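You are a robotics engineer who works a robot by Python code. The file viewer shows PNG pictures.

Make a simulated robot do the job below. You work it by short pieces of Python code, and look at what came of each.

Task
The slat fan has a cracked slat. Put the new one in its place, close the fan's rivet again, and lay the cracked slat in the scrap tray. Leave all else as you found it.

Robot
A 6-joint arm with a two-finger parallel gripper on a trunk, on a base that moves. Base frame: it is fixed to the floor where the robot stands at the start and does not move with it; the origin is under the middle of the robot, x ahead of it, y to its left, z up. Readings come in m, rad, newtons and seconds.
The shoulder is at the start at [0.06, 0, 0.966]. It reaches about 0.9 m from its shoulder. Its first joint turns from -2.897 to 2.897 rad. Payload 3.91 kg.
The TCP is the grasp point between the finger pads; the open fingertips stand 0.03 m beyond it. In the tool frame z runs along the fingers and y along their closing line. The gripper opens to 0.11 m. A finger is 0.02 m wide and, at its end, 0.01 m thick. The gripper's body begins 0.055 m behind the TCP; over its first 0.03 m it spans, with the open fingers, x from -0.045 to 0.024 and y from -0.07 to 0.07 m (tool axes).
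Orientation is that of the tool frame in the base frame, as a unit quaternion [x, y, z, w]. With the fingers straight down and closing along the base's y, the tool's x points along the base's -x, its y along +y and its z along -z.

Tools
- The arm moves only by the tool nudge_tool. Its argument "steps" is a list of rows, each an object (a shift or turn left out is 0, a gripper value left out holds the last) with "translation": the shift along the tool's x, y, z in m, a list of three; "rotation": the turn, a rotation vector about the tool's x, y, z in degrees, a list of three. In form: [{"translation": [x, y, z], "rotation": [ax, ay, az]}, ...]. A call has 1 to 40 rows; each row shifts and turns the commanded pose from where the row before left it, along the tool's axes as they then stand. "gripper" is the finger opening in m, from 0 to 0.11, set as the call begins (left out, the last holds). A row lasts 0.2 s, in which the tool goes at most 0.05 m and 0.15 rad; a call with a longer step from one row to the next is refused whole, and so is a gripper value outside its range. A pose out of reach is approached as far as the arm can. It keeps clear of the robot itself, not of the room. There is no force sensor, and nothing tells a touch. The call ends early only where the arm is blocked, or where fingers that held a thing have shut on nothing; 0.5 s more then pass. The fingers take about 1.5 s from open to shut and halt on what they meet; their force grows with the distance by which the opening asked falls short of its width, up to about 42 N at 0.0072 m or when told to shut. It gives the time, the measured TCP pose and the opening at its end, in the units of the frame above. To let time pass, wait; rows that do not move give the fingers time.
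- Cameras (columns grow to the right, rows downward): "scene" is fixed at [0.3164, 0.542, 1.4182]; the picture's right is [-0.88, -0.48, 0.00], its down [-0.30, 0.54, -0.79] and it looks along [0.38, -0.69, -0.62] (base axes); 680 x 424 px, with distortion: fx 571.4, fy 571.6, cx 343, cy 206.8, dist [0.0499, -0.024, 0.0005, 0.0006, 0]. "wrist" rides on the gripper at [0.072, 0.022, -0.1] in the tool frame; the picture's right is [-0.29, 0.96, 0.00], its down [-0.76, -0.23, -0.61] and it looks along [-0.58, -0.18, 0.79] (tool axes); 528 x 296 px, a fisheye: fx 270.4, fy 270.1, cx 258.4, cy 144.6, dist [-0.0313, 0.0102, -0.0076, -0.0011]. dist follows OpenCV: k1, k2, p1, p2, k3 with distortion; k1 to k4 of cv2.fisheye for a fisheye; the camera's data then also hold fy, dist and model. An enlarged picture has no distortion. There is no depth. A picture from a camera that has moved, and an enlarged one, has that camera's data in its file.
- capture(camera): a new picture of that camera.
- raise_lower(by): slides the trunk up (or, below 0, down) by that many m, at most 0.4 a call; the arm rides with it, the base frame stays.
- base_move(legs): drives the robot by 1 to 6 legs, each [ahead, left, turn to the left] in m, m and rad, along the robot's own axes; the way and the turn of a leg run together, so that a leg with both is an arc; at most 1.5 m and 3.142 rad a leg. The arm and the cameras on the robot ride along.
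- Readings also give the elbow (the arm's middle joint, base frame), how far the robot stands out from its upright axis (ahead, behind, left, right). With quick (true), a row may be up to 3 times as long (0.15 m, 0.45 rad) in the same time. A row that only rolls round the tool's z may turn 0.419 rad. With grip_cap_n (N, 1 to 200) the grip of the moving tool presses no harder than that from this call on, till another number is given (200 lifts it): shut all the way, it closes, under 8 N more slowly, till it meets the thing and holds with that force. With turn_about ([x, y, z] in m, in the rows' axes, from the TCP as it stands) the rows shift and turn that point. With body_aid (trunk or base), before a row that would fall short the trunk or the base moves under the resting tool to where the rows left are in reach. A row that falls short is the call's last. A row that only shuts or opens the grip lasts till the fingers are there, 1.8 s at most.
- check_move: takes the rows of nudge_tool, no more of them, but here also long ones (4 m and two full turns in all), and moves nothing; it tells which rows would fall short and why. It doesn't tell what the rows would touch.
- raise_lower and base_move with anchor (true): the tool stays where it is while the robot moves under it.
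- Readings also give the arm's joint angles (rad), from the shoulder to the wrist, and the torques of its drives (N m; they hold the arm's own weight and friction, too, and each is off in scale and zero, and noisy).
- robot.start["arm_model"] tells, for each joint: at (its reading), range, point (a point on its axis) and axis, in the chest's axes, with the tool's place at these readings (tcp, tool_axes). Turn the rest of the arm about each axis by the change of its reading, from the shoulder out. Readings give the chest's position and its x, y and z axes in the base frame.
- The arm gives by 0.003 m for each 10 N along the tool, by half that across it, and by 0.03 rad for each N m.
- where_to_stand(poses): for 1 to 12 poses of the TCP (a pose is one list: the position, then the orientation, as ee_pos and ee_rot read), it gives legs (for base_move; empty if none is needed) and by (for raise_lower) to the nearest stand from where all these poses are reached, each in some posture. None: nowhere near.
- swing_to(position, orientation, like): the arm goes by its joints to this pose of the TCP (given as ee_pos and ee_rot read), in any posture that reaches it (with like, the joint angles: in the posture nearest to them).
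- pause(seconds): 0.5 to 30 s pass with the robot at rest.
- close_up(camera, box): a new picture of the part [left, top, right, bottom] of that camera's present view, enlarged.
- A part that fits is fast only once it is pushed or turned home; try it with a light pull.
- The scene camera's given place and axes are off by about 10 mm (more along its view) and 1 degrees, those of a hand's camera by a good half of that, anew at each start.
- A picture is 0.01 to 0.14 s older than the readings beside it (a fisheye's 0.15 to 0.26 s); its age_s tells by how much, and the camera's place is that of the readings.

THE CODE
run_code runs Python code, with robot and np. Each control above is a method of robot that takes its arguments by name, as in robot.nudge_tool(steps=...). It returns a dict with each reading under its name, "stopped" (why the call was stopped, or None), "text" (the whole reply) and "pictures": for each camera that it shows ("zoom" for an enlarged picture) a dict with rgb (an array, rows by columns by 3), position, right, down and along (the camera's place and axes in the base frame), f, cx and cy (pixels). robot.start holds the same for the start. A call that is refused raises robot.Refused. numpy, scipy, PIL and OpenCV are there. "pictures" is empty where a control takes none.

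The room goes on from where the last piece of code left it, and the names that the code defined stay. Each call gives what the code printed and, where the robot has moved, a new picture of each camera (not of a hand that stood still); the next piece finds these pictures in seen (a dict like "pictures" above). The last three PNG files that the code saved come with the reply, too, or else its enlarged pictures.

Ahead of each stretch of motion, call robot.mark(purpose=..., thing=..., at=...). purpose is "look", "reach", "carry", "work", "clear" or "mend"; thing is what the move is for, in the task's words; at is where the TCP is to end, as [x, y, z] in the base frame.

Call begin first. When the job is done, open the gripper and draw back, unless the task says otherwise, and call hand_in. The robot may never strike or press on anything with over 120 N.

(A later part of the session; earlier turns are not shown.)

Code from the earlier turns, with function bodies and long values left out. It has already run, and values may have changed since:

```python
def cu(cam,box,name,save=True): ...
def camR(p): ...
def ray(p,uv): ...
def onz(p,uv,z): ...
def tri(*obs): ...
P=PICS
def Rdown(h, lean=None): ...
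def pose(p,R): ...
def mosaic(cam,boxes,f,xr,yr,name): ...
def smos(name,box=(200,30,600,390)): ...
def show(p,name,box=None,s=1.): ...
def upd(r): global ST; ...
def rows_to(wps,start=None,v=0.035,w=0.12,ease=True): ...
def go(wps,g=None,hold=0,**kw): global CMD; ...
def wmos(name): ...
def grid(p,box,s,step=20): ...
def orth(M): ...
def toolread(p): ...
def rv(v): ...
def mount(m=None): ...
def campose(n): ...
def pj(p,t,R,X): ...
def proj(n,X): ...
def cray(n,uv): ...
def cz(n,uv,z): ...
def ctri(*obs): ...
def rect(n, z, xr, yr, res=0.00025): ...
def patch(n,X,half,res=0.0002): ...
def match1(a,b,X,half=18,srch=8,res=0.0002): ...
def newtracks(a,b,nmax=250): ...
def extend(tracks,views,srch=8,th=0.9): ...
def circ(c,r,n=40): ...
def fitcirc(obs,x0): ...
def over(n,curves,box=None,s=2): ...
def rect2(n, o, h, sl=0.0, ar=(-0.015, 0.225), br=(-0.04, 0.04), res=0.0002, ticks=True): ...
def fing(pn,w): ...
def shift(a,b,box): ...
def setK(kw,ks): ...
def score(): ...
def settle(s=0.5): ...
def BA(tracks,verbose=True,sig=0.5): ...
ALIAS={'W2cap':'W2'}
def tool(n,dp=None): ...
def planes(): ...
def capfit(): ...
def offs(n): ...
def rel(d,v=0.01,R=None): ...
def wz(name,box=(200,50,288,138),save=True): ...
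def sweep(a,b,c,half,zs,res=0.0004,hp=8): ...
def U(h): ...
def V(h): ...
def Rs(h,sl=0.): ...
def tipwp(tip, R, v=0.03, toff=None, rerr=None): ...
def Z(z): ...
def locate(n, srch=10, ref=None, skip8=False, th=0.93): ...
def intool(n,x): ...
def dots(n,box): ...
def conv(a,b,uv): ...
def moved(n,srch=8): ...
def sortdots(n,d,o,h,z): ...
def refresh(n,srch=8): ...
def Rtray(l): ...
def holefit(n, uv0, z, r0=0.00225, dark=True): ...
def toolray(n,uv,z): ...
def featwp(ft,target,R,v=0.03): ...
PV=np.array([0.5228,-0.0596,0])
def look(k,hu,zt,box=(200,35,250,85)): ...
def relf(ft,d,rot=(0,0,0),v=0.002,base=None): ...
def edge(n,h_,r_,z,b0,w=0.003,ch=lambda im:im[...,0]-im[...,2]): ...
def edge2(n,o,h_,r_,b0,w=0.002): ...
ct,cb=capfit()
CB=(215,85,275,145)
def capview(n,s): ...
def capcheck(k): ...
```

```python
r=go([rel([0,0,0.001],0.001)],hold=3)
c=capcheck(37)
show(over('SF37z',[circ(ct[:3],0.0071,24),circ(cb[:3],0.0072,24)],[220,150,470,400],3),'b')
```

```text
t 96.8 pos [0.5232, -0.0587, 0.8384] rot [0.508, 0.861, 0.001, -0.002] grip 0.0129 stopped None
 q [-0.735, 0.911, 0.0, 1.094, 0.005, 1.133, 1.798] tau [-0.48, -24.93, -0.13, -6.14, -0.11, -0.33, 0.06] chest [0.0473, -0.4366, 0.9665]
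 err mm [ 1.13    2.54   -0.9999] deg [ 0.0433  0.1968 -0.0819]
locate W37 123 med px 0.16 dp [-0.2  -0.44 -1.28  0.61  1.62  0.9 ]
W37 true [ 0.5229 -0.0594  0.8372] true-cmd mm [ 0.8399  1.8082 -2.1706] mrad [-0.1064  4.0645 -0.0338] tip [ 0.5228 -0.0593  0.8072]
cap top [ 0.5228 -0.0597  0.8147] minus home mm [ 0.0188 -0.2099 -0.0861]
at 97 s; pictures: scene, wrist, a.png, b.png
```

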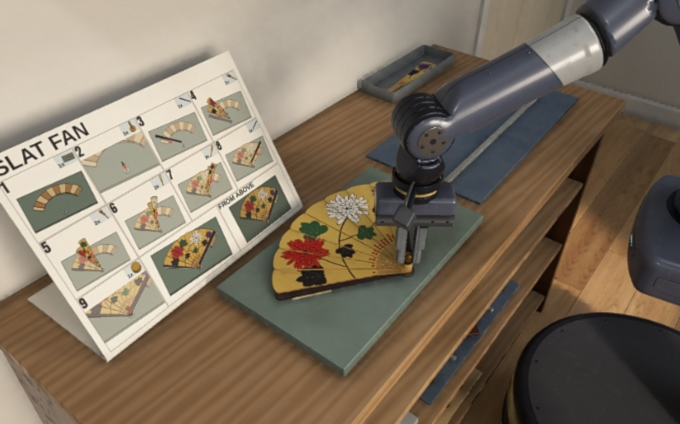

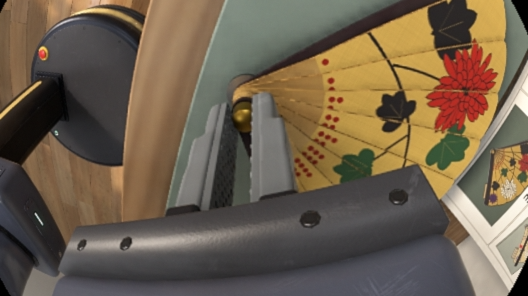

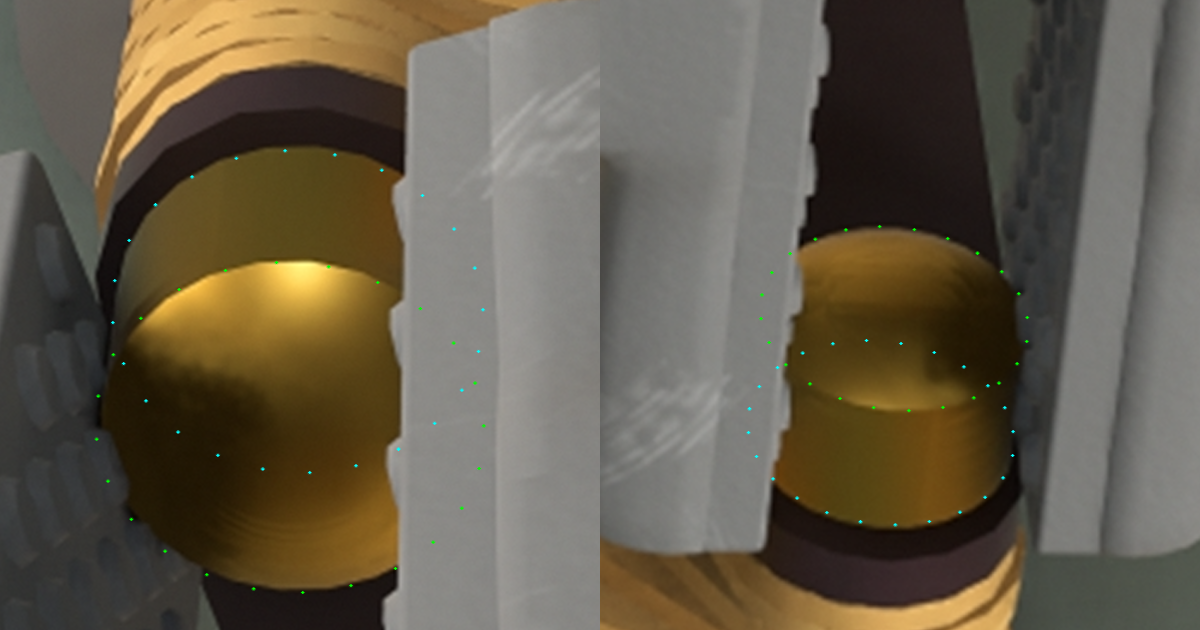

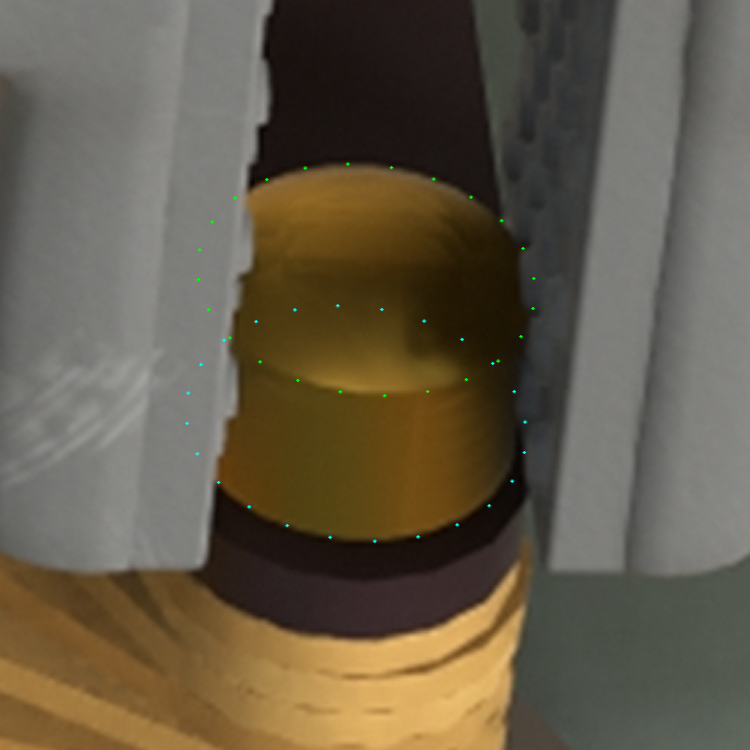

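```python
robot.mark(purpose='clear',thing="the rivet cap and fan",at=[0.40,-0.19,0.99])
r=go([rel([0,0,-0.0018],0.002)])
r=go([],g=0.03,hold=1)
r=go([rel([0,0,0.012],0.012),rel([-0.004,-0.004,0.045],0.03),([0.40,-0.19,0.99],Rdown(-50),0.04)],g=0.08,hold=1)
smos('S9');refresh('S9')
a=cu('scene',[380,240,436,275],'Scap9',False)
print('cap shift px (0.13 mm each)',shift('Scap','Scap9',[275,135,410,280]))
show(np.hstack([P['Scap']['rgb'][:,130:560],P['Scap9']['rgb'][:,130:560]]),'a',s=1.4);show(P['S9'],'b',s=0.5)
```

```text
t 97.3 pos [0.5232, -0.0587, 0.8384] rot [0.508, 0.861, 0.001, -0.002] grip 0.0129 stopped None
 q [-0.737, 0.911, 0.0, 1.094, 0.003, 1.133, 1.798] tau [-0.72, -20.96, -0.1, -5.35, 0.11, -0.42, 0.08] chest [0.0472, -0.4368, 0.9666]
 err mm [1.13   2.54   0.8001] deg [ 0.0433  0.1968 -0.0819]
t 98.0 pos [0.5217, -0.0595, 0.8362] rot [0.508, 0.861, 0.0, -0.001] grip 0.0297 stopped None
 q [-0.737, 0.913, 0.0, 1.094, 0.003, 1.133, 1.799] tau [-0.05, -22.18, -0.14, -5.21, -0.01, 0.04, 0.04] chest [0.0473, -0.4367, 0.9665]
 err mm [-0.37    1.74   -1.3999] deg [-0.1137  0.1562 -0.082 ]
t 100.4 pos [0.4, -0.1872, 0.9898] rot [0.424, 0.905, -0.002, 0.0] grip 0.0802 stopped None
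 q [-0.705, 0.286, 0.0, 1.587, -0.002, 1.271, 1.583] tau [0.14, -10.97, -0.13, -5.82, 0.06, 0.07, -0.01] chest [0.0469, -0.4371, 0.9665]
 err mm [ 0.   2.8 -0.2] deg [-0.2078  0.0969 -0.207 ]
slat 1 11 dz at pivot mm 0.0 dslope -0.0001 turn deg -0.0
slat 2 14 dz at pivot mm -0.01 dslope -0.0 turn deg -0.0
slat 3 55 dz at pivot mm -0.01 dslope -0.0 turn deg -0.01
slat 4 22 dz at pivot mm -0.01 dslope -0.0 turn deg -0.0
slat 5 24 dz at pivot mm -0.0 dslope -0.0001 turn deg -0.0
slat 6 68 dz at pivot mm -0.01 dslope -0.0 turn deg -0.0
slat 7 26 dz at pivot mm 0.05 dslope -0.0006 turn deg 0.01
slat 8 10 dz at pivot mm 0.29 dslope -0.0002 turn deg 0.13
cap shift px (0.13 mm each) (array([-0.2832,  0.0847], dtype=float32), 0.989)
at 100 s; pictures: scene, wrist, a.png, b.png
```

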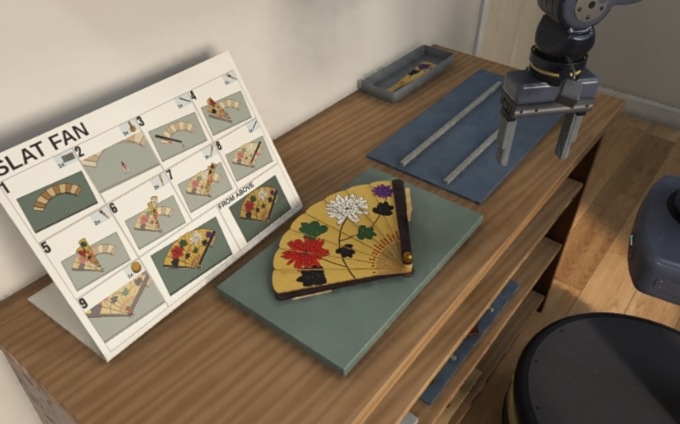

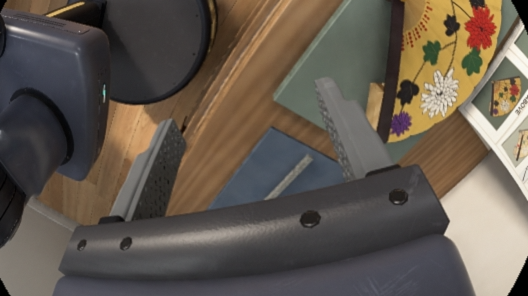

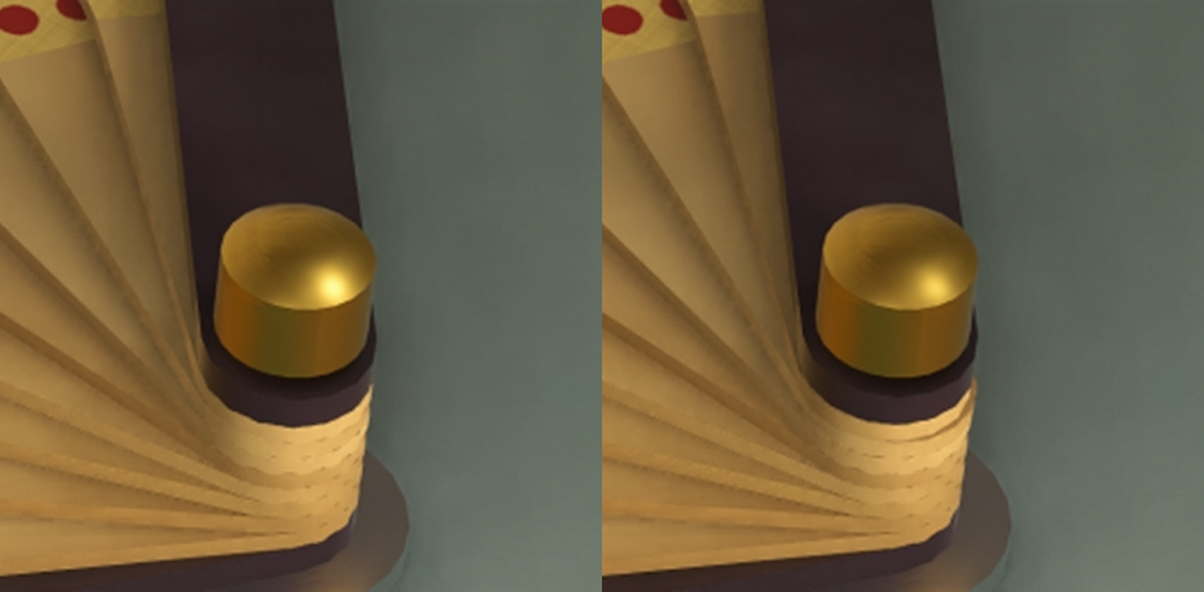

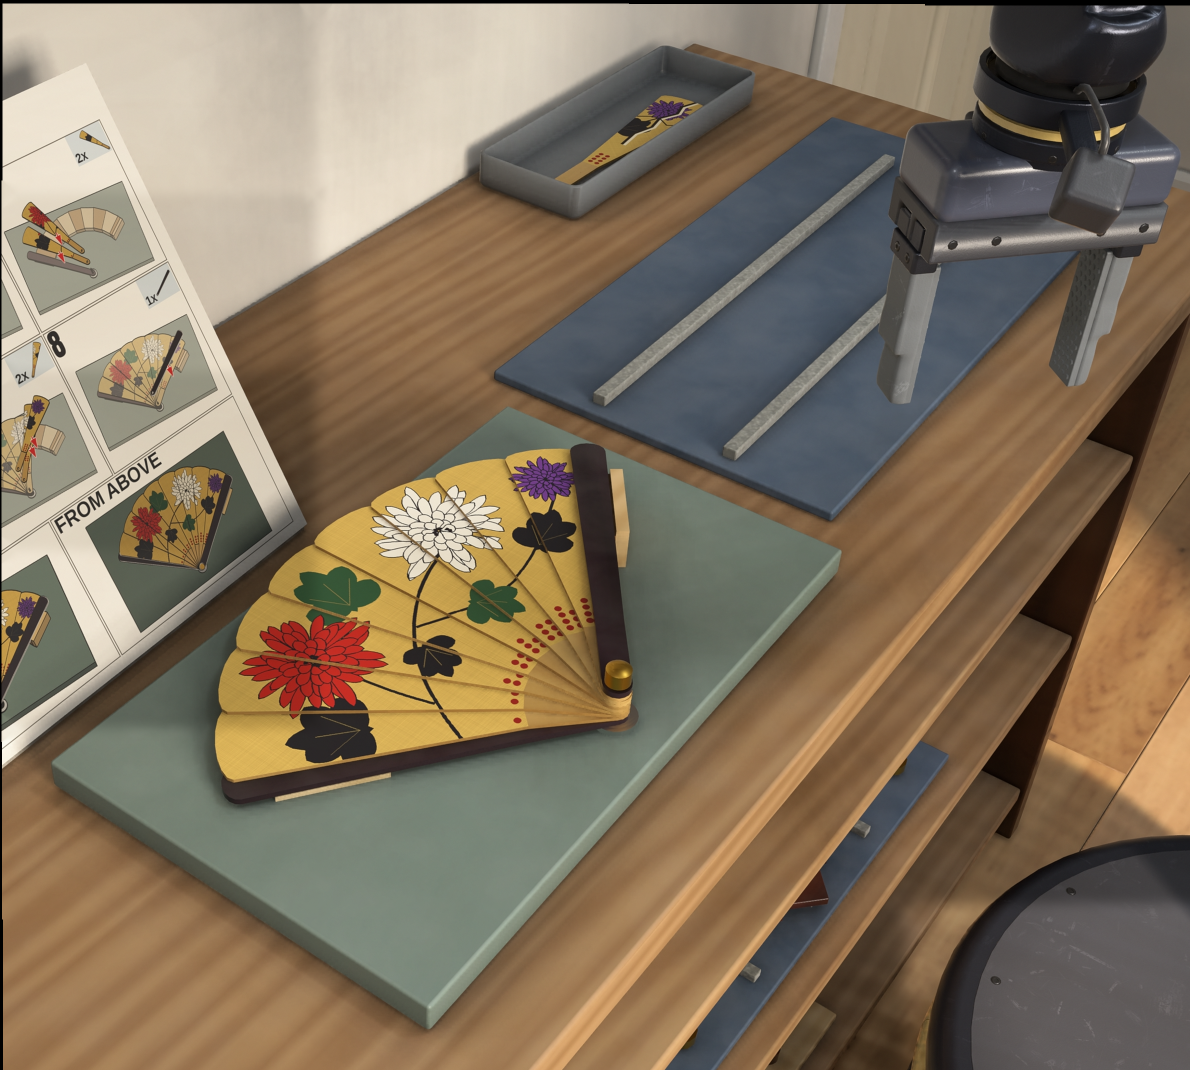

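Request:
hand_in()

```text
Handed in.
```

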